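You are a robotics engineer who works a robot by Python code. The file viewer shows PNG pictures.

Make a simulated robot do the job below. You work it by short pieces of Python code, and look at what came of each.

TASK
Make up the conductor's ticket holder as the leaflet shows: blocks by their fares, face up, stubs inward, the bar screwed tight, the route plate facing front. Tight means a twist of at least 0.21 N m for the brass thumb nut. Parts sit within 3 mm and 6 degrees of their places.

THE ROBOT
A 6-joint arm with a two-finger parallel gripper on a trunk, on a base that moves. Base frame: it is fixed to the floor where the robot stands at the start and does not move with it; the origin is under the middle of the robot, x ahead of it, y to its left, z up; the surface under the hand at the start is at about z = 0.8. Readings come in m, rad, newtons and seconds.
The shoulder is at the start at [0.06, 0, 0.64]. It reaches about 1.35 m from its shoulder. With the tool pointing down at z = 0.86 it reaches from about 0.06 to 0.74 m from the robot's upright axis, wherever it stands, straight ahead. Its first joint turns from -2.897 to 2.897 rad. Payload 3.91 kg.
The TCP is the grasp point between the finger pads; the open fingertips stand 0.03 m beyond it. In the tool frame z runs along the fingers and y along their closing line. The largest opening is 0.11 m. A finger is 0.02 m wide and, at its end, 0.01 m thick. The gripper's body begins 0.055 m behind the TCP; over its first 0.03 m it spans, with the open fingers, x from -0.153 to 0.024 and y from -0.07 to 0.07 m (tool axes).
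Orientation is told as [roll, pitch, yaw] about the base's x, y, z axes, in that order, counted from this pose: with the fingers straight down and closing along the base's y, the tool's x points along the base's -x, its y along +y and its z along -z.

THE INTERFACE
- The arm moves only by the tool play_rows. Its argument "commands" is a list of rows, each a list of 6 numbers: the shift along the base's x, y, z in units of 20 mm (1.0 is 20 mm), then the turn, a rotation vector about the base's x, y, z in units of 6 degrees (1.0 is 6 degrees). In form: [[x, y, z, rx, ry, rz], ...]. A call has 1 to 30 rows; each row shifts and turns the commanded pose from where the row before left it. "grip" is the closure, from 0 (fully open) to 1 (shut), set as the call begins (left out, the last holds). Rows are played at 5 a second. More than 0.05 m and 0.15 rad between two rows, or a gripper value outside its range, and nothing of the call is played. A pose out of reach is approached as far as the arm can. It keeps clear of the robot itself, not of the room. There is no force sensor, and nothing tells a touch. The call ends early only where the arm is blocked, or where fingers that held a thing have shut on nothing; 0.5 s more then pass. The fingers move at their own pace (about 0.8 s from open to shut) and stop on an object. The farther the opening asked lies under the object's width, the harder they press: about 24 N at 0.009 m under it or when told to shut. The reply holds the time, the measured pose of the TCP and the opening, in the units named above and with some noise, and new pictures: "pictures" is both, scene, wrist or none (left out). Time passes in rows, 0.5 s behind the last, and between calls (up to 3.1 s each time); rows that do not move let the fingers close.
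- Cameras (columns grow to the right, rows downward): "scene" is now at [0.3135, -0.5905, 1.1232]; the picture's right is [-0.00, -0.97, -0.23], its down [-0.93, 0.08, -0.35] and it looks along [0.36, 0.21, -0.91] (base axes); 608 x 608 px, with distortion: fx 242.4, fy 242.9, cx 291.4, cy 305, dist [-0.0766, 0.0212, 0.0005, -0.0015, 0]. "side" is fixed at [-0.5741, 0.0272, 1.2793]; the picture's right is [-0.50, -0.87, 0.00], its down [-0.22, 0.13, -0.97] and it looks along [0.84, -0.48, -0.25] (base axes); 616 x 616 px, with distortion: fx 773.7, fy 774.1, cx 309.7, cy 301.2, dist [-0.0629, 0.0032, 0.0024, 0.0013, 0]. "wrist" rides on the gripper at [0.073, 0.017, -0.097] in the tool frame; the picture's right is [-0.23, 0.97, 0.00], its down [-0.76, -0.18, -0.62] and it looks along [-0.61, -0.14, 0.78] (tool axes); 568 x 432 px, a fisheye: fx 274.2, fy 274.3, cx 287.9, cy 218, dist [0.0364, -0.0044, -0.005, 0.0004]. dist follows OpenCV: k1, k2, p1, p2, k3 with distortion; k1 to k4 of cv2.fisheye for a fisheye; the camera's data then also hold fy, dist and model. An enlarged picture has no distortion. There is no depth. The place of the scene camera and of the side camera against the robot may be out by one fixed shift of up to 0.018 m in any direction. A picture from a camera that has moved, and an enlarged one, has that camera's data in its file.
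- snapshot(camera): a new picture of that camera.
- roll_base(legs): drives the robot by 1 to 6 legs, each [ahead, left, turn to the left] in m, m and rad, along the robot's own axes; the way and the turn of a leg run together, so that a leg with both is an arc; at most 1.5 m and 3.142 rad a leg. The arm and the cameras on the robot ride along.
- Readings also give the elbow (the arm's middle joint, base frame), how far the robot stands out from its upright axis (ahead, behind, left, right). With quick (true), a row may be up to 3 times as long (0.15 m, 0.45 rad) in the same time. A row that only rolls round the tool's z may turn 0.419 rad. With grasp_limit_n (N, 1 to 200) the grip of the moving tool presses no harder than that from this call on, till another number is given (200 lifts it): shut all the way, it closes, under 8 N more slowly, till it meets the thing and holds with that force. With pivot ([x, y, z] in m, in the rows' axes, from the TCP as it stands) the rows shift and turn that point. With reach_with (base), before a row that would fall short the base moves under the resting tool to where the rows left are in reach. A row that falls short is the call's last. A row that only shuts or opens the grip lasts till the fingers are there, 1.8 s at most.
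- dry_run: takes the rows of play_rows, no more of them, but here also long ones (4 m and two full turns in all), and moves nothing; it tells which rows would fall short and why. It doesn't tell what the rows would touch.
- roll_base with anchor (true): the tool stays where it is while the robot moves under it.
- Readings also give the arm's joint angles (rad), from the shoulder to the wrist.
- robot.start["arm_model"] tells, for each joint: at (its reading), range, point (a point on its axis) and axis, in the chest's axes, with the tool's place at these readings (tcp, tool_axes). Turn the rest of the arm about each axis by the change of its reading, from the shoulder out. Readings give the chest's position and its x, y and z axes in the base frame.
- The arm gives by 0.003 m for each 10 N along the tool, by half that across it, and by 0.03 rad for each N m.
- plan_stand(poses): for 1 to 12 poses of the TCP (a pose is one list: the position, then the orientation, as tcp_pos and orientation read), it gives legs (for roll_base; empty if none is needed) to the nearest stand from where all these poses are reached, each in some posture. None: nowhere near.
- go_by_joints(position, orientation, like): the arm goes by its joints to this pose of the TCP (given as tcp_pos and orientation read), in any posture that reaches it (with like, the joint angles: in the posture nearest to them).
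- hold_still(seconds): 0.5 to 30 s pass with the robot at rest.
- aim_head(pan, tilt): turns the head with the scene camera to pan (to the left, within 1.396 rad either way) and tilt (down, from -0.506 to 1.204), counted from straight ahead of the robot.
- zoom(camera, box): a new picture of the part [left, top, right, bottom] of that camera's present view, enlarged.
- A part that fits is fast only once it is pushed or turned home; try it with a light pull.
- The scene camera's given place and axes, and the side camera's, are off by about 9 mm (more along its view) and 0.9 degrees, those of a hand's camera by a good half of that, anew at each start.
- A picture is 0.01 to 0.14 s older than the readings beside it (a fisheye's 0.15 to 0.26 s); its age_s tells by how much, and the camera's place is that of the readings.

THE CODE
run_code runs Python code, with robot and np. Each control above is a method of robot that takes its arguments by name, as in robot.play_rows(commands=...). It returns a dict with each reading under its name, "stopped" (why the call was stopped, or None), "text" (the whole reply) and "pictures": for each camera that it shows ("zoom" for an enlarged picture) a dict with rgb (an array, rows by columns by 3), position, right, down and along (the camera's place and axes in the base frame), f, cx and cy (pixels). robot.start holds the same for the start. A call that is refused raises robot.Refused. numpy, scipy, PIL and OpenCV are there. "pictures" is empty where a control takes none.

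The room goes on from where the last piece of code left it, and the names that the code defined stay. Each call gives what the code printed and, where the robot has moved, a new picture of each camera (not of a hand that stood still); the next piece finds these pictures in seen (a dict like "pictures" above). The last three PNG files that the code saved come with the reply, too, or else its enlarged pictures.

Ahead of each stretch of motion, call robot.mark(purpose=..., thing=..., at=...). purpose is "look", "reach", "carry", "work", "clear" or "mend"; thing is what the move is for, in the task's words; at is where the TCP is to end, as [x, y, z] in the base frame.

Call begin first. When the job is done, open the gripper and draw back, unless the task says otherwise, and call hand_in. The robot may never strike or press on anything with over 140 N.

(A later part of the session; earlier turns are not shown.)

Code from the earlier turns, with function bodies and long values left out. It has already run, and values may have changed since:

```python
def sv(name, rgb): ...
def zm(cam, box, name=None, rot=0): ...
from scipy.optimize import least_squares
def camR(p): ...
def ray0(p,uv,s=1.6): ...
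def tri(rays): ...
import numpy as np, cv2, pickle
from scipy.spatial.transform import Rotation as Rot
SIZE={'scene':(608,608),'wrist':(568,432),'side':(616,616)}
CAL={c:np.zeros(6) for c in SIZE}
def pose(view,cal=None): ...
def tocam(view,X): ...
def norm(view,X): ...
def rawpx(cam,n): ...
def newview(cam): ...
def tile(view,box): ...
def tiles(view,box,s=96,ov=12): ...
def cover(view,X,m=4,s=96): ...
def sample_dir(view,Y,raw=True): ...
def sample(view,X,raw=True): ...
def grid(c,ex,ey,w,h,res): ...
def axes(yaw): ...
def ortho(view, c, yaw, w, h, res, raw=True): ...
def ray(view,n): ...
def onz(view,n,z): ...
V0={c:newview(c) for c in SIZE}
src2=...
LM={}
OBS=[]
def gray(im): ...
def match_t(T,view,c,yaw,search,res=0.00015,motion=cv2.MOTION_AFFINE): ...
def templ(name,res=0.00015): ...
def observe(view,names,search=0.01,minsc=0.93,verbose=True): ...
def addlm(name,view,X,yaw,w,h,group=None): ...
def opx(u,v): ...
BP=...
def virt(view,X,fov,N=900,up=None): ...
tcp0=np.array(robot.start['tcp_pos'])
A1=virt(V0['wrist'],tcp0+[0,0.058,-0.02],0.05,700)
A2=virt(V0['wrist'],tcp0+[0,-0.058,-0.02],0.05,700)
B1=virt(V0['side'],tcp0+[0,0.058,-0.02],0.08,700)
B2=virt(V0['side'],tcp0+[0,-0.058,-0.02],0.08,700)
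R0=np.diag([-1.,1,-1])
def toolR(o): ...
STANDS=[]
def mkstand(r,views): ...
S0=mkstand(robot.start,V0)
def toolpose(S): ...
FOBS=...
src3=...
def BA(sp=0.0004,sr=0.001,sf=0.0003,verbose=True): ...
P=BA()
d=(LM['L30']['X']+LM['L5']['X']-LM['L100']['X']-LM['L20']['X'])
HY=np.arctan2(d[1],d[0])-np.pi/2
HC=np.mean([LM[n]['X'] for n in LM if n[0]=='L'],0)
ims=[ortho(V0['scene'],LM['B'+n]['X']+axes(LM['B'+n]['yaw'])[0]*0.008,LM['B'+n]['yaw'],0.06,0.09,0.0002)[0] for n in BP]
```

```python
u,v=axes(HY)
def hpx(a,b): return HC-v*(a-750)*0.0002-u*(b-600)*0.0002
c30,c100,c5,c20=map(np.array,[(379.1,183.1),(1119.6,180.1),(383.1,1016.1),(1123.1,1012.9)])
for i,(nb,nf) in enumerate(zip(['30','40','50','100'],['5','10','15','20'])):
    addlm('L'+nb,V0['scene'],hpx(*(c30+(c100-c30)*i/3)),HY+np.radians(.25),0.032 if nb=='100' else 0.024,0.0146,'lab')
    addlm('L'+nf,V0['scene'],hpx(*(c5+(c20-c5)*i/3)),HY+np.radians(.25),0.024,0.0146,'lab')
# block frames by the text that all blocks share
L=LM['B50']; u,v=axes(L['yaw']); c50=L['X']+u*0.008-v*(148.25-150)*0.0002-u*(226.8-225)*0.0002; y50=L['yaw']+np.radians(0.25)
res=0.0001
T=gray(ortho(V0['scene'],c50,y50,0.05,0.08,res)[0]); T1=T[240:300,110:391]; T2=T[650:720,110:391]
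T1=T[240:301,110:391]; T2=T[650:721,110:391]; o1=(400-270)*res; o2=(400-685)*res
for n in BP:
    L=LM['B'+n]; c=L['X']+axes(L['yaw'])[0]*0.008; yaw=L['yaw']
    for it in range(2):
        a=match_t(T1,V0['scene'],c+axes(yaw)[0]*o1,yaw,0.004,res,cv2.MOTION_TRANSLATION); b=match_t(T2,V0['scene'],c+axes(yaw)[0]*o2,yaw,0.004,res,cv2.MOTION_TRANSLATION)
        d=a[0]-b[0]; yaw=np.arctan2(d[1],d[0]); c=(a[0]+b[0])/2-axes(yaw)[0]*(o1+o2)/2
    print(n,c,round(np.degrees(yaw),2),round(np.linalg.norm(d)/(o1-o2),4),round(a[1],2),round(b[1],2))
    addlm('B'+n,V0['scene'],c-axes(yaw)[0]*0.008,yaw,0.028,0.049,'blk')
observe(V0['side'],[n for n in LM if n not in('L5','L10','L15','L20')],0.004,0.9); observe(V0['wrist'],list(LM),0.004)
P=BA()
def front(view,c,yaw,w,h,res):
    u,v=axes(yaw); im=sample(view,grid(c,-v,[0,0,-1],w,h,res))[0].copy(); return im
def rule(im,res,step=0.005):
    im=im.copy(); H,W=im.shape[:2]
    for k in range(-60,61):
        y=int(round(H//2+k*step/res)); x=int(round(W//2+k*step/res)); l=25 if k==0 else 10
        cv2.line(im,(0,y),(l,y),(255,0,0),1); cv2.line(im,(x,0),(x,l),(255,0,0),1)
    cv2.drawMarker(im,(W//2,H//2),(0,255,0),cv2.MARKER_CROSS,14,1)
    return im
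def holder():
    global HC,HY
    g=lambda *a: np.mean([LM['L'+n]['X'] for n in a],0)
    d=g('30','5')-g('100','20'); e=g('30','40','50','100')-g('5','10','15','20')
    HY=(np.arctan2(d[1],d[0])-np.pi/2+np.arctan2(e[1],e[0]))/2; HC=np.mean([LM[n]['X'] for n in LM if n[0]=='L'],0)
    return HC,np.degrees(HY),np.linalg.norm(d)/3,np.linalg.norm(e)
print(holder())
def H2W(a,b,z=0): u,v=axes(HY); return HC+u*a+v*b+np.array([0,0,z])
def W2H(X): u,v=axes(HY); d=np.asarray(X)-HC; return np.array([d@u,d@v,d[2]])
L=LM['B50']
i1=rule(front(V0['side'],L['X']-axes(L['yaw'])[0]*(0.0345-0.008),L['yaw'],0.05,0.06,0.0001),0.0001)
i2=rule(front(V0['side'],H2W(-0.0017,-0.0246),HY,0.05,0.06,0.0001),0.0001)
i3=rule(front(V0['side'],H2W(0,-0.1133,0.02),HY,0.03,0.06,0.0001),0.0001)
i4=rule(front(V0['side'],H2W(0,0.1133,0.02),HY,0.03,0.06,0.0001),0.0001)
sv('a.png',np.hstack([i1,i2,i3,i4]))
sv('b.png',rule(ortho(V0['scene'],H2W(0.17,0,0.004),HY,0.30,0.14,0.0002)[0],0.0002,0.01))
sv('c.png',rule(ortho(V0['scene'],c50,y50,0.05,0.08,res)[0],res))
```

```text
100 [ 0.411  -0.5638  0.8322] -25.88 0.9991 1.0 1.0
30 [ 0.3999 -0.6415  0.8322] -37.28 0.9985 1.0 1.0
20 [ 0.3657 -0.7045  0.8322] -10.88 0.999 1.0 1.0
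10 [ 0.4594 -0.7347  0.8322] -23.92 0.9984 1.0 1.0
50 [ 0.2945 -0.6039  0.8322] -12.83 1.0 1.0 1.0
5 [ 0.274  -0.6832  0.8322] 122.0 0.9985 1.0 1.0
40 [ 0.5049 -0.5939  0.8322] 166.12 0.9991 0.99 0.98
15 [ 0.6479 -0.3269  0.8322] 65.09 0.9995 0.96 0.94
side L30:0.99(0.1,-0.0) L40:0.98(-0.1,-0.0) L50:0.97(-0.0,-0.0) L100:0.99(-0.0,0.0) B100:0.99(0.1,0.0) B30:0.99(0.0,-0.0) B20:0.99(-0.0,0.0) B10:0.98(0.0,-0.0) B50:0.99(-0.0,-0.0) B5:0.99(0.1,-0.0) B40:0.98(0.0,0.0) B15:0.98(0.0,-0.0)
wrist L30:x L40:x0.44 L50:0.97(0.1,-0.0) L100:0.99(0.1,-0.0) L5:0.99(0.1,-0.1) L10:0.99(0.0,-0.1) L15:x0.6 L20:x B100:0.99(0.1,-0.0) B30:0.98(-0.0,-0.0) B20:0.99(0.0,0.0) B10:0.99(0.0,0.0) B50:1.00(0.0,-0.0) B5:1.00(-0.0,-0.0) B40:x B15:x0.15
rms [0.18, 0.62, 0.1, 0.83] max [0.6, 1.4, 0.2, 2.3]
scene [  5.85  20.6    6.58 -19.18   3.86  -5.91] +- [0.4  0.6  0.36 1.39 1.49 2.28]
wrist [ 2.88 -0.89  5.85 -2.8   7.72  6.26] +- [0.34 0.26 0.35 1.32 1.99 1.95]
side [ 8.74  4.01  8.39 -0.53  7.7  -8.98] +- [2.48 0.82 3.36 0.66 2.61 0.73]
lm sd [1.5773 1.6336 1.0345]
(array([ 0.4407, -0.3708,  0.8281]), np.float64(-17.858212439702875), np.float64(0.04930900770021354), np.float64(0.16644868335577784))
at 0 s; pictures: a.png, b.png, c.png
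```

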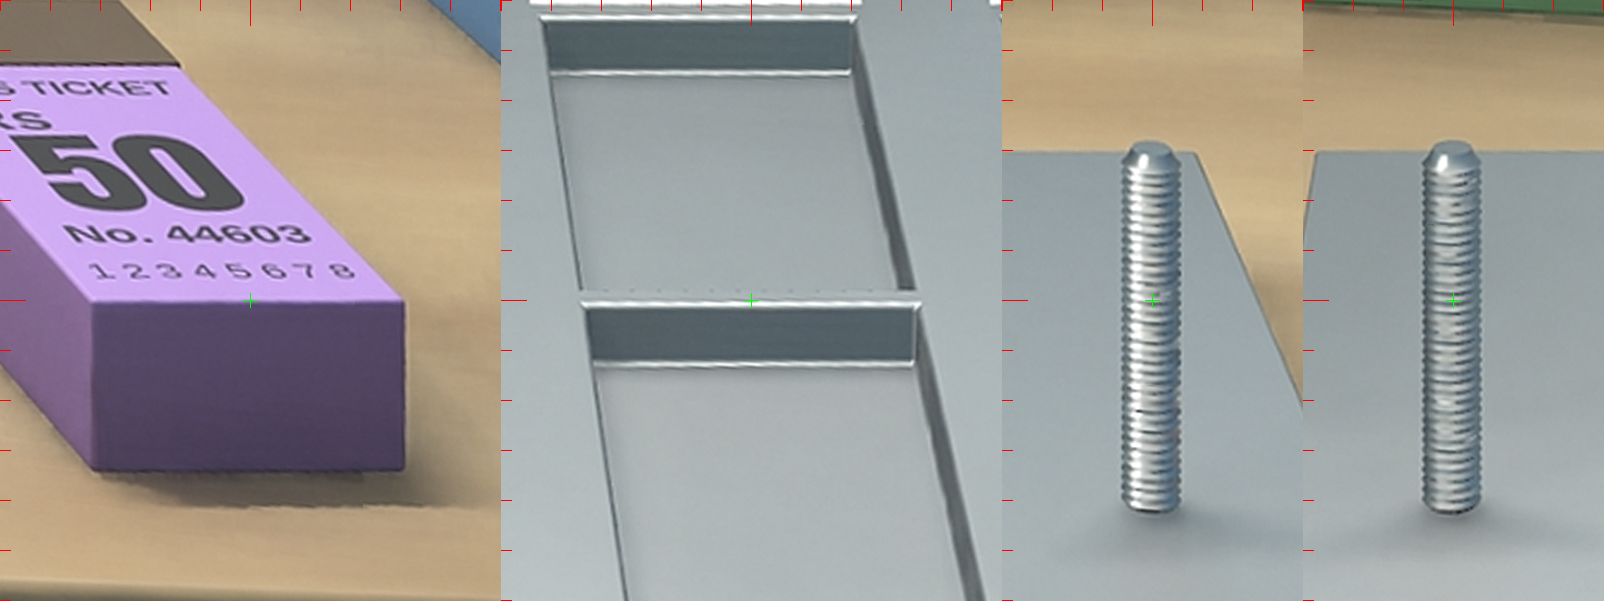

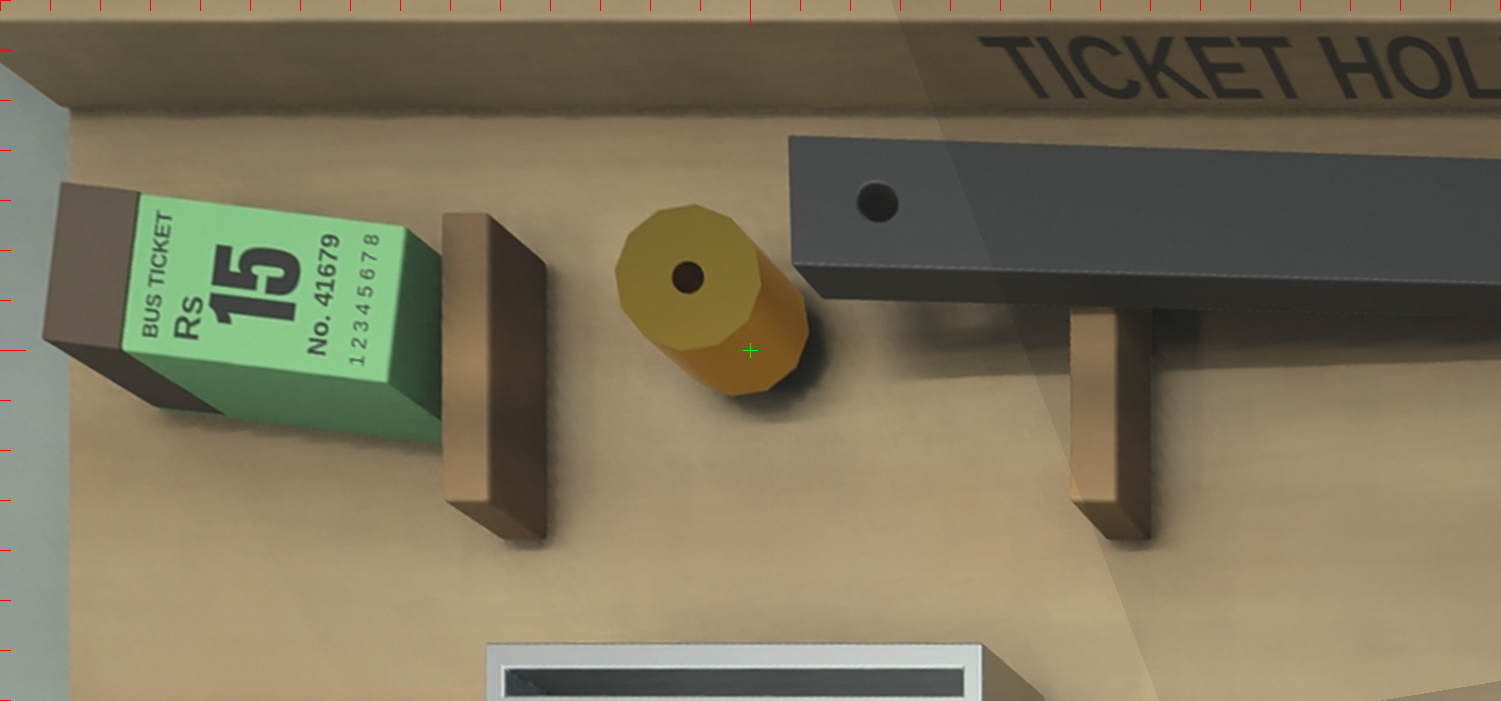

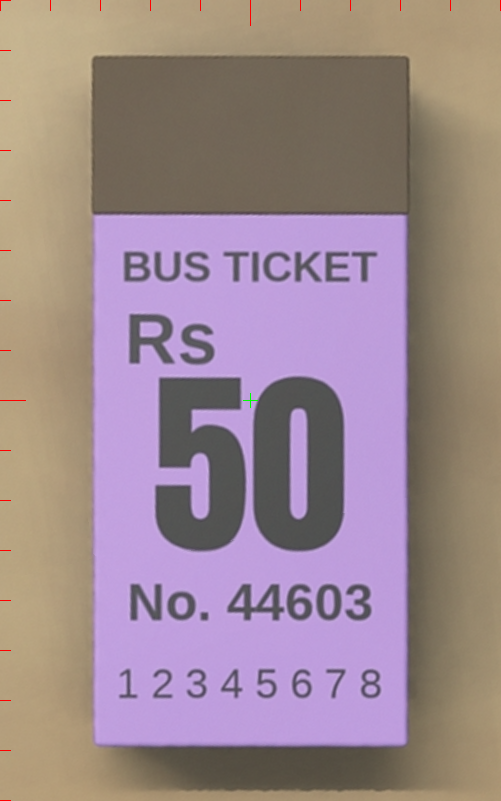

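```python
src4=r'''
CMD=dict(p=np.array(robot.start['tcp_pos']),R=toolR(robot.start['orientation']))
LOG=[]
def Rz(a): return Rot.from_euler('z',a).as_matrix()
def sm(t,a,b):
    x=np.clip((t-a)/(b-a),0,1); return x*x*(3-2*x)
def trap(t,a,b,k=0.2):
    x=np.clip((t-a)/(b-a),0,1); v=1/(1-k)
    return np.where(x<k,v*x*x/(2*k),np.where(x>1-k,1-v*(1-x)**2/(2*k),v*(x-k/2)))
def yawof(R,near=0):
    M=R@R0; y=np.arctan2(M[1,0]-M[0,1],M[0,0]+M[1,1]); return y+2*np.pi*np.round((near-y)/(2*np.pi))
CMD['yaw']=yawof(CMD['R'])
def tiltof(R): return Rot.from_matrix(R@(Rz(yawof(R))@R0).T).as_rotvec()
def mkR(yaw,tilt=(0,0,0)): return Rot.from_rotvec(tilt).as_matrix()@Rz(yaw)@R0
def torows(P,Rs):
    rows=[];p,R=CMD['p'],CMD['R']
    for q,Q in zip(P,Rs):
        rows.append([*((q-p)/0.02),*(Rot.from_matrix(Q@R.T).as_rotvec()/np.radians(6))]); p,R=q,Q
    return [[float(x) for x in r] for r in rows]
def play(path,show=True,**kw):
    global LAST
    P,Rs,yaw=path; rows=torows(P,Rs)
    r=robot.play_rows(commands=rows,**kw); LAST=r
    CMD.update(p=P[-1].copy(),R=Rs[-1],yaw=yaw); LOG.append((dict(CMD),{k:v for k,v in r.items() if k!='pictures'}))
    e=Rot.from_matrix(toolR(r['orientation'])@CMD['R'].T).as_rotvec()
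    if show or r['stopped']: print('t',r['t'],'tcp',r['tcp_pos'],'err mm',np.round((r['tcp_pos']-CMD['p'])*1000,1),'mrad',np.round(e*1000,1),'open',r['opening'],'q6',r['joint angles'][-1],'stopped',r['stopped'])
    if r['stopped']: print(r['text']); raise RuntimeError('stopped')
    return r
def arc(p1,yaw1,zc=None,n=None,up=3,dn=3,tilt=(0,0,0),v=0.035):
    p0=CMD['p']; y0=CMD['yaw']; p1=np.array(p1,float); t0=tiltof(CMD['R']); tilt=np.array(tilt,float)
    m=int(np.ceil(max(abs(yaw1-y0)/0.146/0.84,np.linalg.norm((p1-p0)[:2])*1.5/v,5)))
    n=n or m+up+dn; t=np.arange(1,n+1)
    h=sm(t,up,n-dn); g=trap(t,up,n-dn,0.16)
    P=p0+(p1-p0)*h[:,None]
    if zc is None: P[:,2]=p0[2]+(p1[2]-p0[2])*sm(t,0,n)
    else: P[:,2]=p0[2]+(zc-p0[2])*sm(t,0,min(up+3,n/2))+(p1[2]-zc)*sm(t,max(n-dn-4,n/2),n)
    return P,[mkR(y0+(yaw1-y0)*a,t0+(tilt-t0)*a) for a in g],yaw1
def line(p1,yaw1=None,n=4,tilt=None,lead=1.0):
    p0=CMD['p']; y0=CMD['yaw']; p1=np.array(p1,float); t0=tiltof(CMD['R'])
    yaw1=y0 if yaw1 is None else yaw1; tilt=t0 if tilt is None else np.array(tilt,float)
    t=np.arange(1,n+1); h=sm(t,0,n*lead); P=p0+(p1-p0)*h[:,None]; P[:,2]=p0[2]+(p1[2]-p0[2])*sm(t,0,n)
    return P,[mkR(y0+(yaw1-y0)*a,t0+(tilt-t0)*a) for a in h],yaw1
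def G(op): return float(1-op/0.11)
def grip(g,**kw): return play(line(CMD['p'],n=1),grip=g,**kw)
def blockc(n): L=LM['B'+n]; return L['X']+axes(L['yaw'])[0]*0.0078
def visible(view,X):
    Y=tocam(view,X)
    if Y[2]<0.02 or np.hypot(Y[0],Y[1])/Y[2]>1.6: return False
    px=rawpx(view['cam'],Y[:2]/Y[2]); W,H=SIZE[view['cam']]
    if not(15<px[0]<W-15 and 15<px[1]<H-15): return False
    if view['cam']=='wrist' and px[1]>295-(px[0]-100)*0.15-12: return False
    return True
def lmcorners(n,m=0.003):
    L=LM[n]; u,v=axes(L['yaw']); return np.array([L['X']+a*u*(L['h']/2+m)+b*v*(L['w']/2+m) for a in(-1,0,1) for b in(-1,0,1)])
def need(view,X,s=96):
    if not sample(view,np.asarray(X)[None],False)[1].all(): cover(view,X,s=s)
def look(cams=('scene','wrist'),names=None,search=0.004,r=None):
    V={c:newview(c) for c in cams}; S=mkstand(r or LAST,V)
    for c,v in V.items():
        nn=[n for n in (names or LM) if LM[n].get('live',True) and visible(v,LM[n]['X'])]
        for n in nn: need(v,lmcorners(n))
        observe(v,nn,search)
    return S
'''
exec(src4)
b=blockc('100'); tgt=b+[0,0,0.03+0.025]
path=arc(tgt,LM['B100']['yaw'],up=0,dn=2,v=0.03)
print(robot.dry_run(commands=torows(*path[:2]))['text'])
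robot.mark(purpose='reach',thing='the 100 fare block',at=[float(x) for x in b+[0,0,0.021]])
r=play(path,grip=G(0.052)); print(r['text'])
S1=look(search=0.012)
for S in STANDS:
    for c in('scene','wrist'):
        v=S['views'][c]; print(c,S['R'].T@(v['t']-S['p']),Rot.from_matrix(S['R'].T@v['R']).as_rotvec())
    a,b_=S['views']['scene'],S['views']['wrist']; print(' rel',b_['R'].T@(a['t']-b_['t']),Rot.from_matrix(b_['R'].T@a['R']).as_rotvec())
```

```text
every row is in reach
t 4.1 tcp [0.4095, -0.5629, 0.8891] err mm [-1.1  0.8  1.7] mrad [-0.4 -0.9  0.8] open 0.0522 q6 -0.564 stopped None
t: 4.1
tcp_pos: [0.4095, -0.5629, 0.8891]
orientation: [0.0, -0.001, -0.451]
opening: 0.0522
joint angles: [1.016, 0.133, 0.0, 1.751, 0.0, 1.255, -0.564]
elbow: [0.1241, -0.1072, 1.2223]
joints allow a turn about the tool's z of: [3.491, -2.443]
robot x, y, heading: [0.0019, 0.0031, 0.002]
stands out: [0.57, 0.305, 0.305, 0.649]
chest position: [0.0615, -0.0011, 0.6394]
chest axes: [[1.0, 0.0, -0.0023], [0.0, 1.0, 0.0023], [0.0023, -0.0023, 1.0]]
head pan, tilt: [0.229, -0.365]
scene B40:x
wrist L50:0.97(0.3,-1.9) L100:1.00(0.4,-1.2) B100:x0.55 B30:x0.62 B20:1.00(1.8,2.2) B50:1.00(3.0,1.0) B5:0.99(3.0,2.3)
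scene [-0.1521  0.0237 -0.0293] [ 0.1057 -0.4595 -1.5031]
wrist [ 0.0715  0.0171 -0.0973] [-0.477  -0.6004  1.7224]
 rel [0.0569 0.1272 0.1878] [ 0.4734 -0.5007  2.9794]
scene [-0.1522  0.0237 -0.0288] [ 0.107  -0.4579 -1.5032]
wrist [ 0.0722  0.0164 -0.097 ] [-0.4753 -0.6026  1.724 ]
 rel [0.0584 0.1275 0.1881] [ 0.4744 -0.5012  2.9773]
at 4 s; pictures: scene, wrist, side, 080_zoom.png, 081_zoom.png, 082_zoom.png
```

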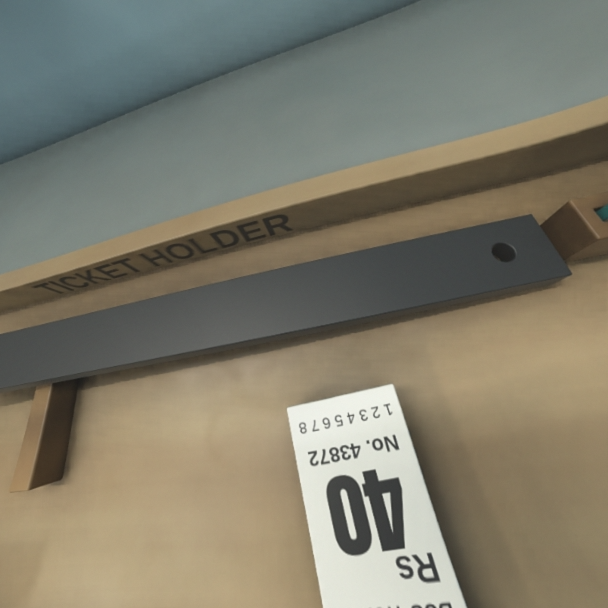

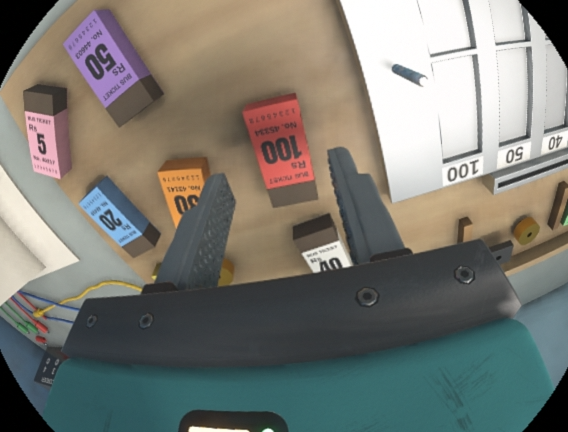

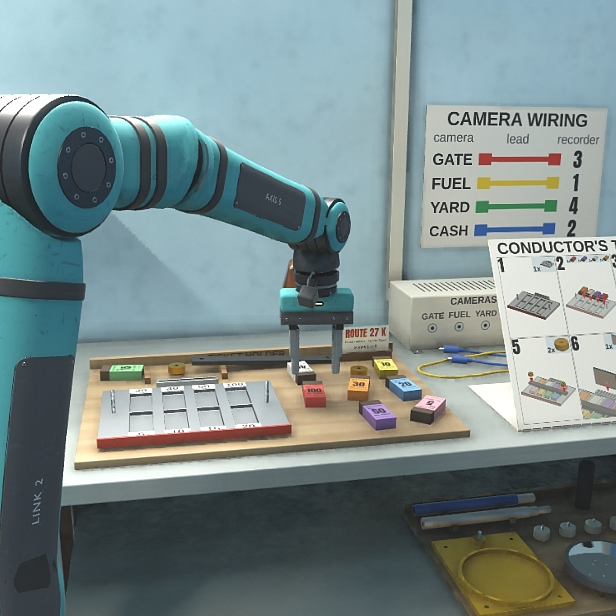

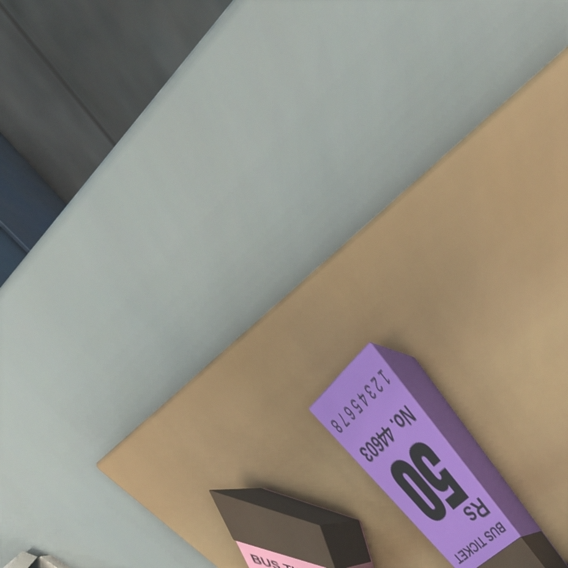

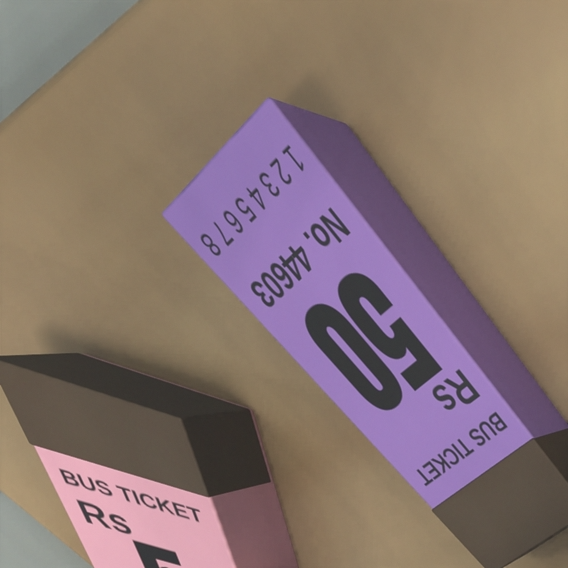

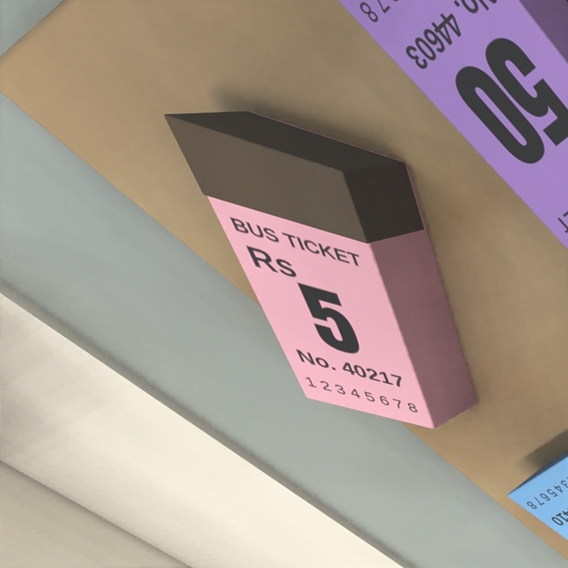

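```python
src5=r'''
MOUNT={c:(S0['R'].T@V0[c]['R'],S0['R'].T@(V0[c]['t']-S0['p'])) for c in('scene','wrist')}
def pose(view,cal=None):
    d=CAL[view['cam']]
    if view['cam']=='side': R,t=V0['side']['R'],V0['side']['t']
    else:
        Rt,p=toolpose(view['stand']); M=MOUNT[view['cam']]; R,t=Rt@M[0],p+Rt@M[1]
    return R@Rot.from_rotvec(d[3:]).as_matrix(), t+R@d[:3]
def sample_dir(view,Y,raw=True,single=False):
    n=Y[...,:2]/Y[...,2:3]
    out=np.zeros(Y.shape[:2]+(3,),np.uint8); done=np.zeros(Y.shape[:2],bool)
    if raw:
        px=rawpx(view['cam'],n).astype(np.float32); out=cv2.remap(view['raw'],px[...,0],px[...,1],cv2.INTER_CUBIC)
    h,w=done.shape; wt=np.outer(np.hanning(h+2)[1:-1],np.hanning(w+2)[1:-1]); wt/=wt.sum(); C=[]
    for T in view['tiles']:
        if np.abs(T['Q']-np.eye(3)).max()>2e-2:
            Yt=Y@T['Q']; nn=Yt[...,:2]/Yt[...,2:3]
        else: nn=n
        u=(nn[...,0]*T['f']+T['cx']).astype(np.float32); v=(nn[...,1]*T['f']+T['cy']).astype(np.float32)
        H,W=T['rgb'].shape[:2]; m=(u>1)&(v>1)&(u<W-2)&(v<H-2)
        if single and m.all(): return True
        if m.any(): C.append((round(float((m*wt).sum()),3),T['f'],len(C),T,u,v,m))
    if single: return False
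    for _,_,_,T,u,v,m in sorted(C,key=lambda c:c[:3],reverse=True):
        sel=m&~done
        if sel.any(): out[sel]=cv2.remap(T['rgb'],u,v,cv2.INTER_CUBIC)[sel]; done|=sel
    return out,done
def need(view,X,s=96,force=False):
    X=np.asarray(X).reshape(-1,3)
    if not force and sample_dir(view,tocam(view,X[None]),False,True): return
    px=rawpx(view['cam'],norm(view,X)); lo,hi=px.min(0),px.max(0); c=(lo+hi)/2; s=min(max(s,(hi-lo).max()*1.1+6),400)
    tile(view,[c[0]-s/2,c[1]-s/2,c[0]+s/2,c[1]+s/2])
def vshot(view,X,fov,N=800,up=None,fresh=True):
    if fresh:
        R,t=pose(view); a=(X-t)/np.linalg.norm(X-t); r=np.cross(R[:,1],a); r/=np.linalg.norm(r); d=np.cross(a,r)
        need(view,[X+fov/2*(i*r+j*d) for i in(-1,1) for j in(-1,1)],force=True)
    return virt(view,X,fov,N,up)
def dots(A,X,col=(0,255,0),size=9):
    im=A[0]
    for q in np.atleast_2d(A[2](np.asarray(X))): cv2.drawMarker(im,(int(round(q[0])),int(round(q[1]))),col,cv2.MARKER_CROSS,size,1)
    return im
def poly(A,X,col=(0,255,0),closed=True):
    cv2.polylines(A[0],[np.round(A[2](np.asarray(X))*16).astype(np.int32)],closed,col,1,cv2.LINE_AA,4); return A[0]
def T2W(S,P): R,p=toolpose(S); return p+np.asarray(P,float)@R.T
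def W2T(S,X): R,p=toolpose(S); return (np.asarray(X,float)-p)@R
def tips(S): o=S['open']/2; return T2W(S,[[a*0.01,b*o,0.03] for b in(-1,1) for a in(1,-1)])
'''
exec(src5)
w=S1['views']['wrist']; print([np.abs(T['Q']-np.eye(3)).max().round(4) for T in w['tiles']])
need(w,lmcorners('B100')); observe(w,['B100','B20','B50','B5','L100','L50'],0.006)
P=BA(); observe(w,['B100','B20','B50','B5','L100','L50'],0.003); P=BA(); print(holder()); print([S['fix'][:6]*1000 for S in STANDS])
print('block in tool',W2T(S1,blockc('100')))
sd=newview('side'); sd['stand']=S1; S1['views']['side']=sd
A=vshot(w,T2W(S1,[0,0,0.03]),0.075,1000); dots(A,tips(S1)); sv('a.png',A[0])
B=vshot(sd,T2W(S1,[0,0,0.03]),0.1,1000); dots(B,tips(S1)); sv('b.png',B[0])
```

```text
[np.float64(0.0), np.float64(0.0), np.float64(0.0), np.float64(0.0), np.float64(0.0), np.float64(0.0), np.float64(0.0), np.float64(0.0), np.float64(0.0)]
wrist B100:x0.63 B20:1.00(3.3,2.7) B50:1.00(4.1,1.3) B5:0.99(4.4,2.7) L100:1.00(1.8,-0.1) L50:1.00(1.7,-0.5)
rms [0.23, 0.85, 0.09, 0.78] max [0.8, 1.8, 0.2, 2.1]
scene [  5.82  19.19   7.21 -18.88   4.66  -6.4 ] +- [0.32 0.36 0.29 1.19 1.12 1.71]
wrist [ 2.95 -0.84  5.38 -3.57  7.1   5.78] +- [0.25 0.23 0.31 1.09 1.35 1.45]
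side [ 7.45  4.54  1.36 -0.49  7.32 -9.04] +- [1.93 0.78 1.83 0.63 1.72 0.57]
lm sd [0.808  0.7117 0.4853]
wrist B100:x0.64 B20:1.00(-0.0,-0.0) B50:1.00(-0.0,-0.0) B5:0.99(0.0,0.0) L100:1.00(0.0,-0.0) L50:1.00(-0.0,0.0)
rms [0.23, 0.85, 0.09, 0.78] max [0.8, 1.8, 0.2, 2.1]
scene [  5.82  19.19   7.21 -18.88   4.66  -6.4 ] +- [0.32 0.36 0.29 1.19 1.12 1.71]
wrist [ 2.95 -0.84  5.38 -3.56  7.1   5.78] +- [0.25 0.23 0.31 1.09 1.35 1.45]
side [ 7.44  4.54  1.36 -0.49  7.32 -9.04] +- [1.93 0.78 1.83 0.63 1.72 0.57]
lm sd [0.808  0.7117 0.4853]
(array([ 0.4441, -0.3692,  0.8256]), np.float64(-17.82037320264174), np.float64(0.04970845518451448), np.float64(0.1678669931752919))
[array([ 0.4361, -0.085 , -0.1493,  0.7233, -0.3058,  0.0259]), array([-0.4281,  0.0976,  0.1588, -0.3839,  0.6345, -0.3597])]
block in tool [-0.0045  0.0013  0.0593]
at 4 s; pictures: a.png, b.png
```

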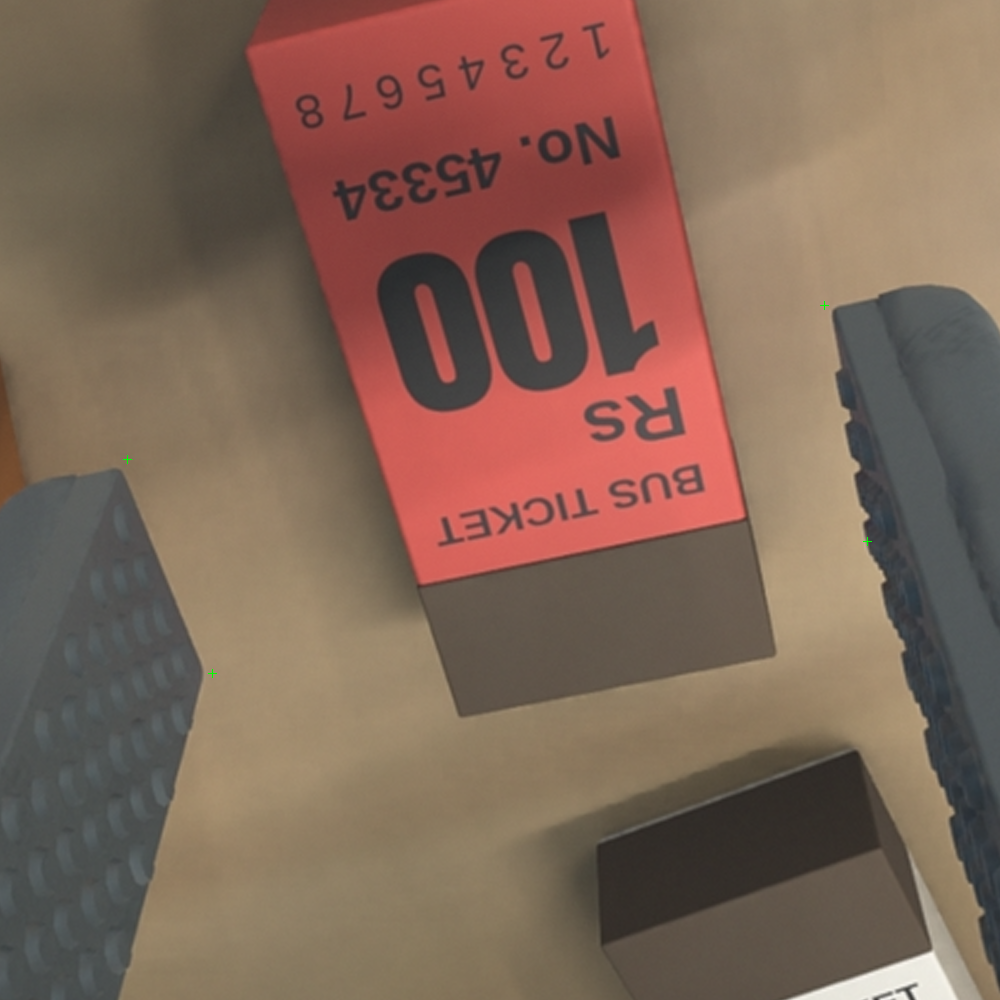

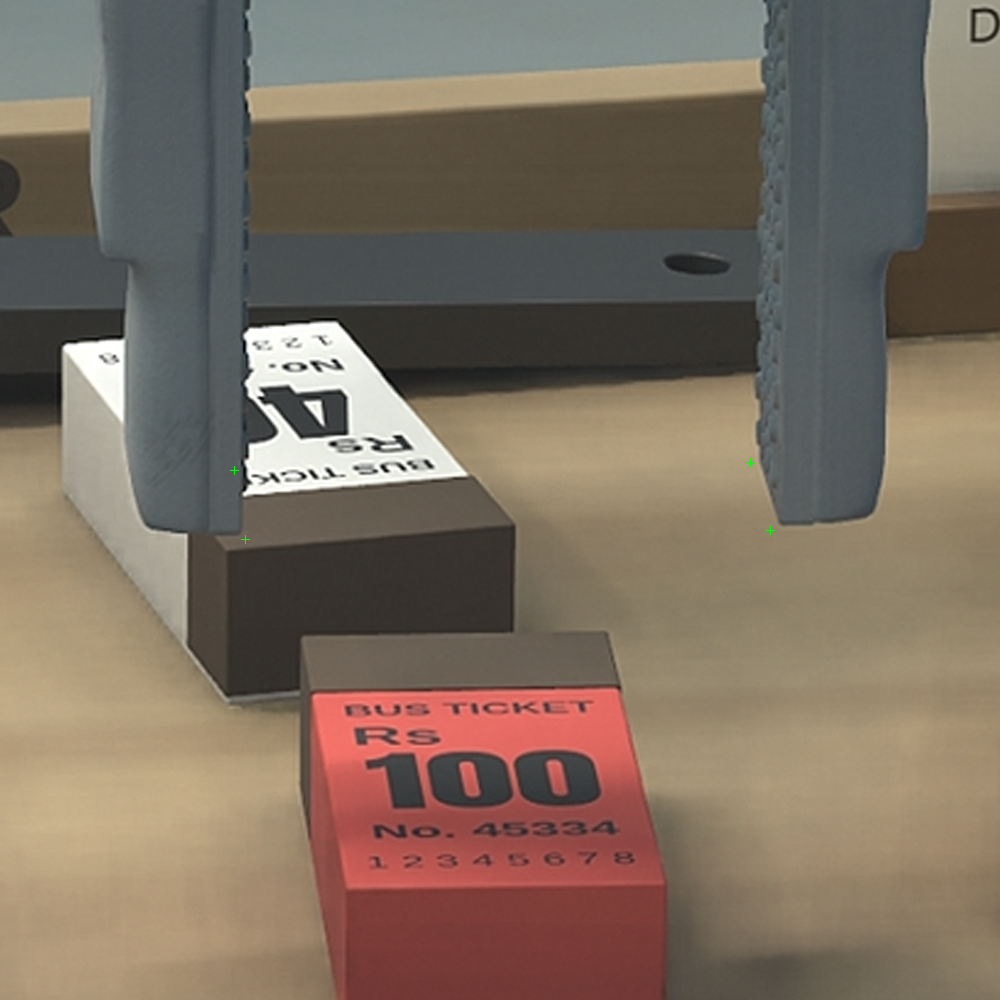

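```python
def gray(im):
    g=np.log(cv2.GaussianBlur(im.max(2).astype(np.float32),(0,0),1.2)+5)
    bg=cv2.GaussianBlur(cv2.morphologyEx(g,cv2.MORPH_CLOSE,np.ones((41,41),np.uint8)),(0,0),4)
    return np.exp(g-bg).astype(np.float32)
FOBS=[(v,[P[0]*0.98,np.sign(P[1])*0.05565,P[2]],q) for v,P,q in FOBS]
o=0.026+0.00065
FOBS+=[(w,[0.0098,-o,0.03],A[1](121,467)),(w,[-0.0098,-o,0.03],A[1](203,673)),(w,[0.0098,o,0.03],A[1](832,309)),(sd,[0.0098,o,0.03],B[1](240,531)),(sd,[0.0098,-o,0.03],B[1](779,524))]
observe(V0['side'],[n for n in LM if n not in('L5','L10','L15','L20')],0.003,0.9); observe(V0['wrist'],list(LM),0.003)
observe(w,['B100','B20','B50','B5','L100','L50'],0.003)
P=BA(); print(P[1]); print(holder()); print([S['fix'][:6]*1000 for S in STANDS])
print('block in tool',W2T(S1,blockc('100')),blockc('100'))
```

```text
side L30:0.99(0.1,-0.0) L40:0.99(0.0,0.0) L50:0.99(-0.0,0.0) L100:0.99(-0.0,-0.0) B100:0.99(0.0,0.0) B30:0.99(0.0,-0.0) B20:0.99(-0.1,0.0) B10:0.98(-0.0,0.0) B50:0.99(-0.0,-0.0) B5:0.99(-0.1,-0.0) B40:0.98(-0.0,0.0) B15:0.98(-0.0,0.0)
wrist L30:x L40:x0.22 L50:0.99(0.1,-0.0) L100:0.99(0.0,-0.0) L5:0.99(0.0,0.1) L10:0.99(0.0,0.0) L15:x0.82 L20:x B100:0.99(0.0,-0.0) B30:0.99(-0.0,-0.0) B20:0.99(0.0,0.0) B10:0.98(0.0,0.0) B50:1.00(-0.0,0.0) B5:1.00(-0.1,-0.0) B40:x0.88 B15:x0.13
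wrist B100:1.00(-0.0,-0.1) B20:1.00(-0.0,-0.0) B50:1.00(-0.0,-0.0) B5:1.00(0.0,0.0) L100:1.00(0.0,-0.0) L50:1.00(-0.0,0.0)
rms [0.22, 0.6, 0.12, 0.72] max [0.8, 1.9, 0.3, 2.1]
scene [  5.76  18.82   7.12 -18.79   5.33  -5.04] +- [0.3  0.32 0.25 1.16 1.07 1.59]
wrist [ 3.17 -0.97  4.8  -3.67  6.06  6.77] +- [0.21 0.19 0.26 1.06 1.25 1.35]
side [ 5.57  4.37 -2.28 -0.55  8.65 -8.76] +- [1.8  0.77 1.64 0.63 1.62 0.54]
lm sd [0.7082 0.6656 0.4322]
[-0.1292  0.3929 -0.0049  0.6425  0.7703  0.2534  0.2412 -0.3406 -0.1933  0.1095 -0.3293 -0.097  -0.2012 -0.1937  0.0231 -0.1246  0.0883  0.0325 -1.5022
  0.0661  0.3309 -0.294  -0.0246 -0.0741  0.4159 -0.6928  0.0385  0.0427  0.633   0.155   1.9395 -0.5374  0.0789  1.3972  1.2894 -0.1629]
(array([ 0.4447, -0.3685,  0.8252]), np.float64(-17.898512159114365), np.float64(0.04987682734923694), np.float64(0.16842405884854086))
[array([ 0.0432, -0.0053,  0.135 ,  0.9702, -0.3446,  0.2304]), array([-0.0322,  0.0114, -0.1278, -0.2349,  0.6766, -0.2897])]
block in tool [-0.0043  0.0014  0.0594] [ 0.4139 -0.5636  0.8295]
at 4 s; pictures: none, as the robot has not moved
```

```python
def cmdfor(S,X,yaw):
    R,p=toolpose(S); return S['cmd']['p']+(np.asarray(X)-p), S['cmd']['yaw']+wrap(yaw-yawof(R))
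def wrap(a,per=2*np.pi): return (a+per/2)%per-per/2
S1['cmd']=dict(CMD)
_mk=mkstand
def mkstand(r,views):
    S=_mk(r,views); S['cmd']=dict(CMD); return S
def pick(S,n):
    y=yawof(toolpose(S)[0]); y+=wrap(LM['B'+n]['yaw']-y,np.pi)
    p,yw=cmdfor(S,blockc(n)+[0,0,0.021],y)
    play(line(p,yw,n=5,lead=0.7))
    return grip(1.0,grasp_limit_n=15)
r=pick(S1,'100')
LM['B100']['live']=False
S2=look(cams=('wrist',)); P=BA(); print(S2['fix'][:6]*1000)
A=vshot(S2['views']['wrist'],T2W(S2,[0,0,0.021]),0.085,900); sv('a.png',A[0])
```

```text
t 5.5 tcp [0.4152, -0.5631, 0.8511] err mm [0.2 1.3 2.2] mrad [-0.4 -0.9  0.2] open 0.0522 q6 -0.559 stopped None
t 6.6 tcp [0.415, -0.5626, 0.8511] err mm [-0.   1.8  2.2] mrad [3.1 4.1 1.2] open 0.0314 q6 -0.557 stopped None
wrist L50:1.00(0.3,-0.0) L100:1.00(0.3,0.3) B30:0.97(1.2,1.7) B20:1.00(1.6,2.4) B50:1.00(2.0,1.2)
rms [0.25, 0.57, 0.13, 0.85] max [0.8, 1.6, 0.3, 2.0]
scene [  5.66  18.44   7.21 -18.44   5.38  -5.64] +- [0.29 0.31 0.24 1.08 0.98 1.52]
wrist [ 3.15 -1.02  4.64 -4.27  6.23  6.37] +- [0.19 0.18 0.25 0.95 1.13 1.27]
side [ 5.79  4.54 -4.35 -0.54  7.95 -8.9 ] +- [1.73 0.77 1.53 0.62 1.51 0.53]
lm sd [0.6481 0.5588 0.3712]
[-0.7763 -0.3019  0.4472 -0.5988 -0.1396 -0.3675]
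at 7 s; pictures: scene, wrist, side, a.png
```

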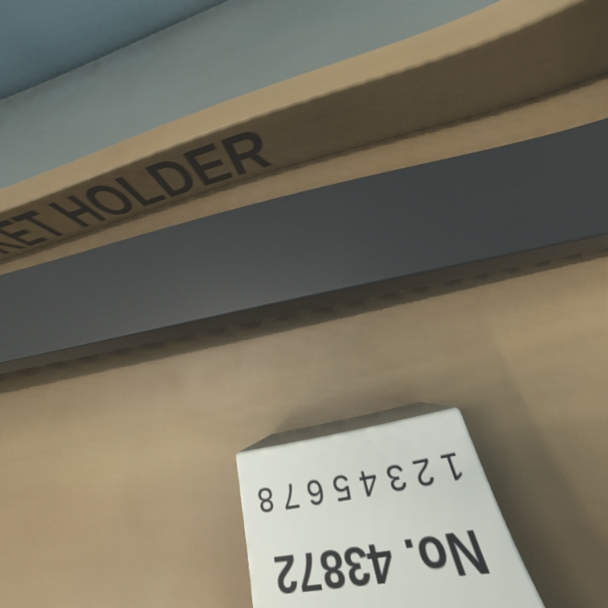

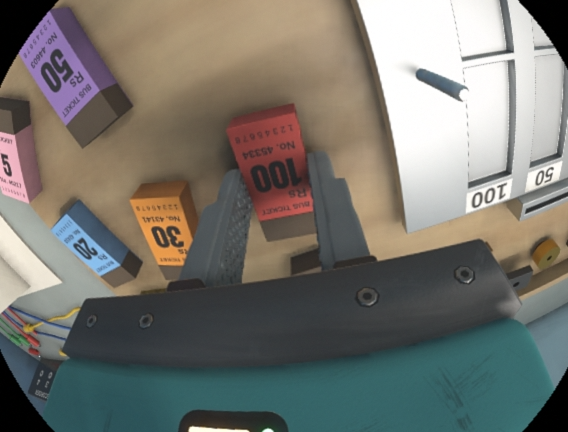

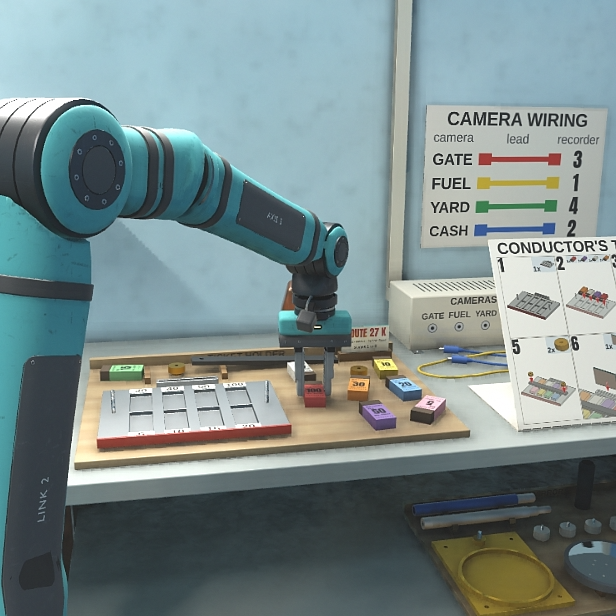

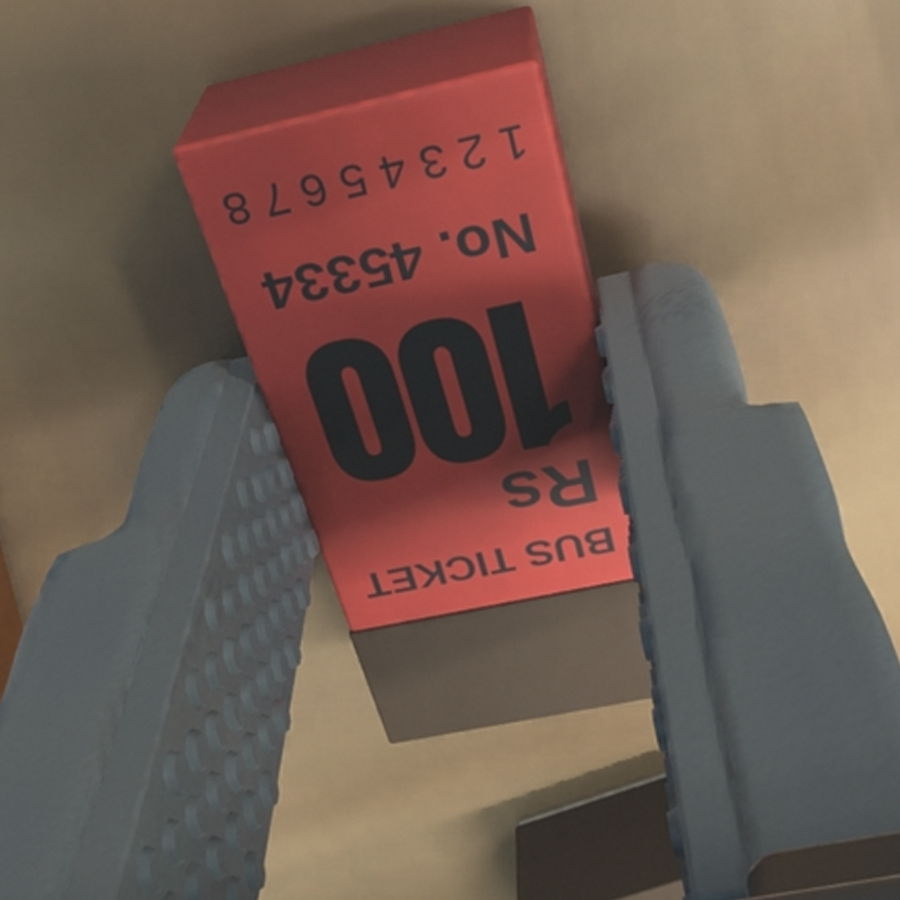

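```python
src6=r'''
PATCH=[(-0.0288,0.0066,0.014,0.007),(-0.0288,-0.0066,0.014,0.007),(-0.0203,0.0066,0.014,0.007),(-0.0203,-0.0066,0.014,0.007),(-0.0062,0,0.016,0.021),(0.0137,0.006,0.012,0.007),(0.0137,-0.006,0.012,0.007),(0.0137,0,0.012,0.007),(-0.0288,0,0.012,0.007)]
def blockpose(views,n,c,yaw,search=0.003,st=0.02,verbose=True):
    L=LM['B'+n]; u,v=axes(L['yaw']); c0=onz(L['view'],L['n'],L['X'][2])+u*0.0078; res=0.00015
    full=gray(ortho(L['view'],c0,L['yaw'],0.031,0.07,res)[0]); H,W=full.shape
    x=np.r_[c,0,0,yaw]
    for it in range(2):
        obs=[]; Rb=Rot.from_euler('xyz',x[3:]).as_matrix()
        for view in views:
          for a,b,w,h in PATCH:
            i,j=int(round(a/res)),int(round(b/res)); hh,ww=int(h/res/2),int(w/res/2)
            T=full[H//2-i-hh:H//2-i+hh+1,W//2-j-ww:W//2-j+ww+1].copy(); q=np.array([i*res,j*res,0])
            m=match_t(T,view,x[:3]+Rb@q,x[5],search if it==0 else 0.0012,res,cv2.MOTION_TRANSLATION)
            if m and m[1]>(0.8 if it==0 else 0.9): obs.append((view,q,np.r_[norm(view,m[0]),1]))
        def f(x):
            Rb=Rot.from_euler('xyz',x[3:]).as_matrix()
            return np.r_[np.concatenate([np.cross(tocam(vw,x[:3]+Rb@q),d/np.linalg.norm(d)) for vw,q,d in obs])/0.00004,x[3:5]/st]
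        s=least_squares(f,x,x_scale=1e-3,loss='soft_l1'); x=s.x
    if verbose: print('block',n,'patches',len(obs),'rms',np.sqrt((s.fun**2).mean()).round(2),'in holder mm',np.round(W2H(x[:3])*1000,2),'tilt deg',np.degrees(x[3:5]).round(2),'yaw-HY',np.degrees(wrap(x[5]-HY)).round(2))
    return x
POCK={n:(s*0.03745,(1.5-i)*0.05) for s,row in((1,['30','40','50','100']),(-1,['5','10','15','20'])) for i,n in enumerate(row)}
def pyaw(n): return HY+(np.pi if POCK[n][0]>0 else 0)
def rect(c,yaw,l,w): u,v=axes(yaw); return np.array([np.asarray(c)+a*u*l/2+b*v*w/2 for a,b in((1,1),(1,-1),(-1,-1),(-1,1))])
'''
exec(src6); print(holder())
x=blockpose([S2['views']['wrist']],'100',blockc('100'),LM['B100']['yaw']); print(W2T(S2,x[:3]),x[:3]-blockc('100'))
def carry(n,dyaw,zc=0.925,h=0.005):
    tgt=H2W(*POCK[n],-0.0004+h+0.0172+0.021); e=np.array(LAST['tcp_pos'])-CMD['p']
    path=arc(tgt-OFF,CMD['yaw']+dyaw,zc=zc,up=3,dn=2)
    if len(path[0])>30: path=arc(tgt-OFF,CMD['yaw']+dyaw,zc=zc,up=2.5,dn=1.5,n=30)
    d=robot.dry_run(commands=torows(*path[:2]))['text']; assert d.startswith('every'),d
    robot.mark(purpose='carry',thing=f'the {n} fare block',at=[float(x) for x in tgt-[0,0,h+0.006]])
    return play(path)
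OFF=np.array([-0.0005,0.001,0.002])
r=carry('100',(HY-np.pi)-LM['B100']['yaw']); print(r['text'])
S3=look(search=0.005); P=BA(); print(holder()); print([np.round(S['fix'][:6]*1000,1) for S in STANDS])
```

```text
(array([ 0.4454, -0.3678,  0.8246]), np.float64(-17.85612875521304), np.float64(0.049983434274564274), np.float64(0.16880622951979443))
block 100 patches 9 rms 0.08 in holder mm [  30.84 -195.42    4.32] tilt deg [-0.07  0.1 ] yaw-HY -8.07
[-0.0008 -0.0001  0.0227] [ 0.0002  0.0001 -0.    ]
t 10.3 tcp [0.4343, -0.5138, 0.9267] err mm [-24.3 -62.1  61.3] mrad [   0.7   -3.5 1653.7] open 0.0 q6 0.855 stopped stopped in row 15: the held thing left the tool; the commanded pose is now the measured one
t: 10.3
tcp_pos: [0.4343, -0.5138, 0.9267]
orientation: [0.001, 0.003, -1.8]
opening: 0.0
joint angles: [0.944, 0.075, 0.0, 1.749, 0.003, 1.314, 0.855]
elbow: [0.1105, -0.0744, 1.225]
joints allow a turn about the tool's z of: [2.094, -3.84]
robot x, y, heading: [0.0019, 0.0031, 0.002]
stands out: [0.498, 0.305, 0.305, 0.675]
chest position: [0.0615, -0.001, 0.6394]
chest axes: [[1.0, 0.0, -0.0024], [0.0, 1.0, 0.002], [0.0024, -0.002, 1.0]]
head pan, tilt: [0.229, -0.365]
stopped in row 15: the held thing left the tool; the commanded pose is now the measured one
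Traceback (most recent call last):
  File "code15", line 36, in <module>
    r=carry('100',(HY-np.pi)-LM['B100']['yaw']); print(r['text'])
  File "code15", line 34, in carry
    return play(path)
RuntimeError: stopped
at 10 s; pictures: scene, wrist, side
```

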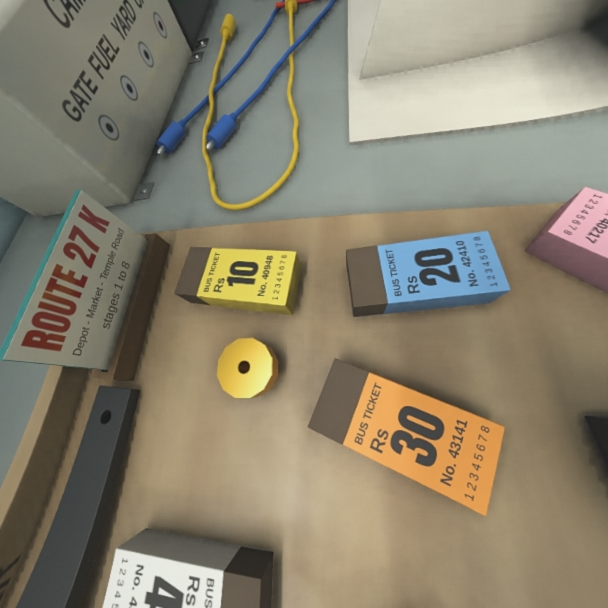

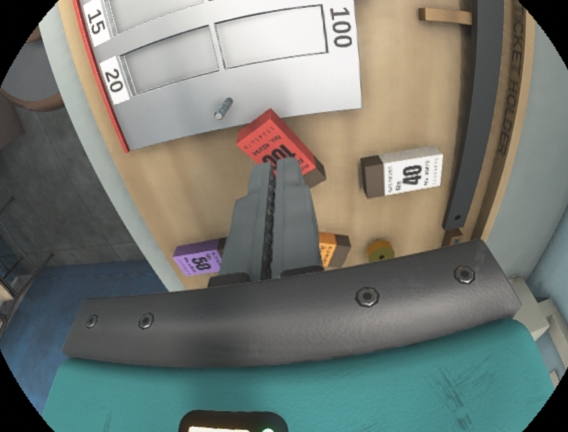

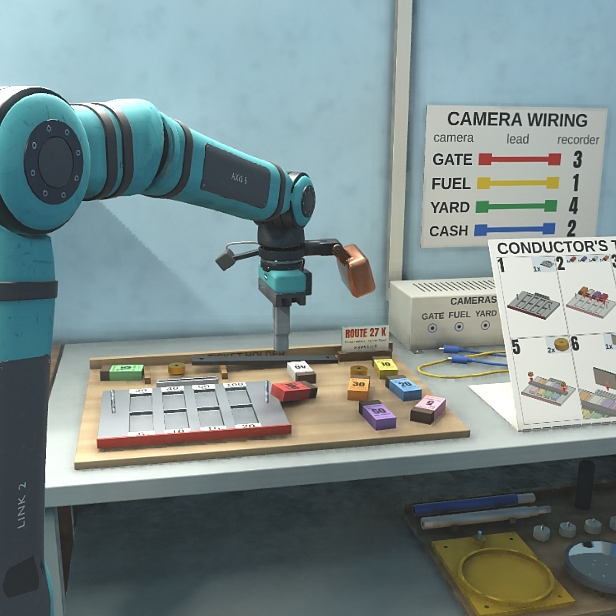

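```python
CMD.update(p=np.array(LAST['tcp_pos']),R=toolR(LAST['orientation'])); CMD['yaw']=yawof(CMD['R'])
S3=look(cams=('scene','wrist','side'),search=0.005); P=BA(); print(holder()); print([np.round(S['fix'][:6]*1000,1) for S in STANDS])
c=np.array([0.425,-0.535,0.836])
A=vshot(S3['views']['wrist'],c,0.11,900); sv('a.png',A[0])
B=vshot(S3['views']['side'],c,0.11,900); sv('b.png',B[0])
```

```text
scene B30:x0.39 B20:x0.41 B10:x0.41 B40:x
wrist L100:1.00(1.0,0.5) L15:1.00(0.4,-0.3) L20:1.00(0.8,-0.5) B50:0.99(2.4,-0.7) B40:1.00(1.8,0.9)
side L30:0.99(-0.1,0.0) L40:0.99(0.2,-0.0) L50:0.99(0.2,0.0) L100:0.99(0.0,0.0) L5:x0.85 L10:x0.87 L15:x0.83 L20:x0.84 B30:0.99(0.0,-0.0) B20:0.99(0.0,-0.0) B10:0.98(-0.0,0.0) B50:0.99(0.1,-0.0) B5:0.99(0.1,-0.1) B40:0.98(-0.2,0.1) B15:0.98(-0.3,-0.0)
rms [0.31, 0.61, 0.15, 1.28] max [1.2, 1.7, 0.3, 5.9]
scene [  5.84  17.96   7.22 -18.33   5.7   -4.23] +- [0.27 0.27 0.22 0.9  0.91 1.42]
wrist [ 3.18 -0.99  4.65 -4.66  5.66  7.61] +- [0.18 0.15 0.24 0.73 1.06 1.2 ]
side [ 5.26  4.57 -4.87 -0.48  8.3  -8.61] +- [1.65 0.64 1.42 0.51 1.42 0.48]
lm sd [0.5353 0.4726 0.3176]
(array([ 0.4461, -0.3677,  0.8244]), np.float64(-17.905246985093836), np.float64(0.05002456055404192), np.float64(0.1689552907738345))
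[array([ 0.2, -0. ,  0.1,  1.1,  0.2,  1.2]), array([ 1. ,  0.3, -0.6,  0. ,  0.8,  0.7]), array([-0.4, -0.3,  0.3, -0.6, -0. ,  0.5]), array([-0.7,  0.1,  0.1, -0.7,  0.1, -5.9])]
at 10 s; pictures: a.png, b.png
```

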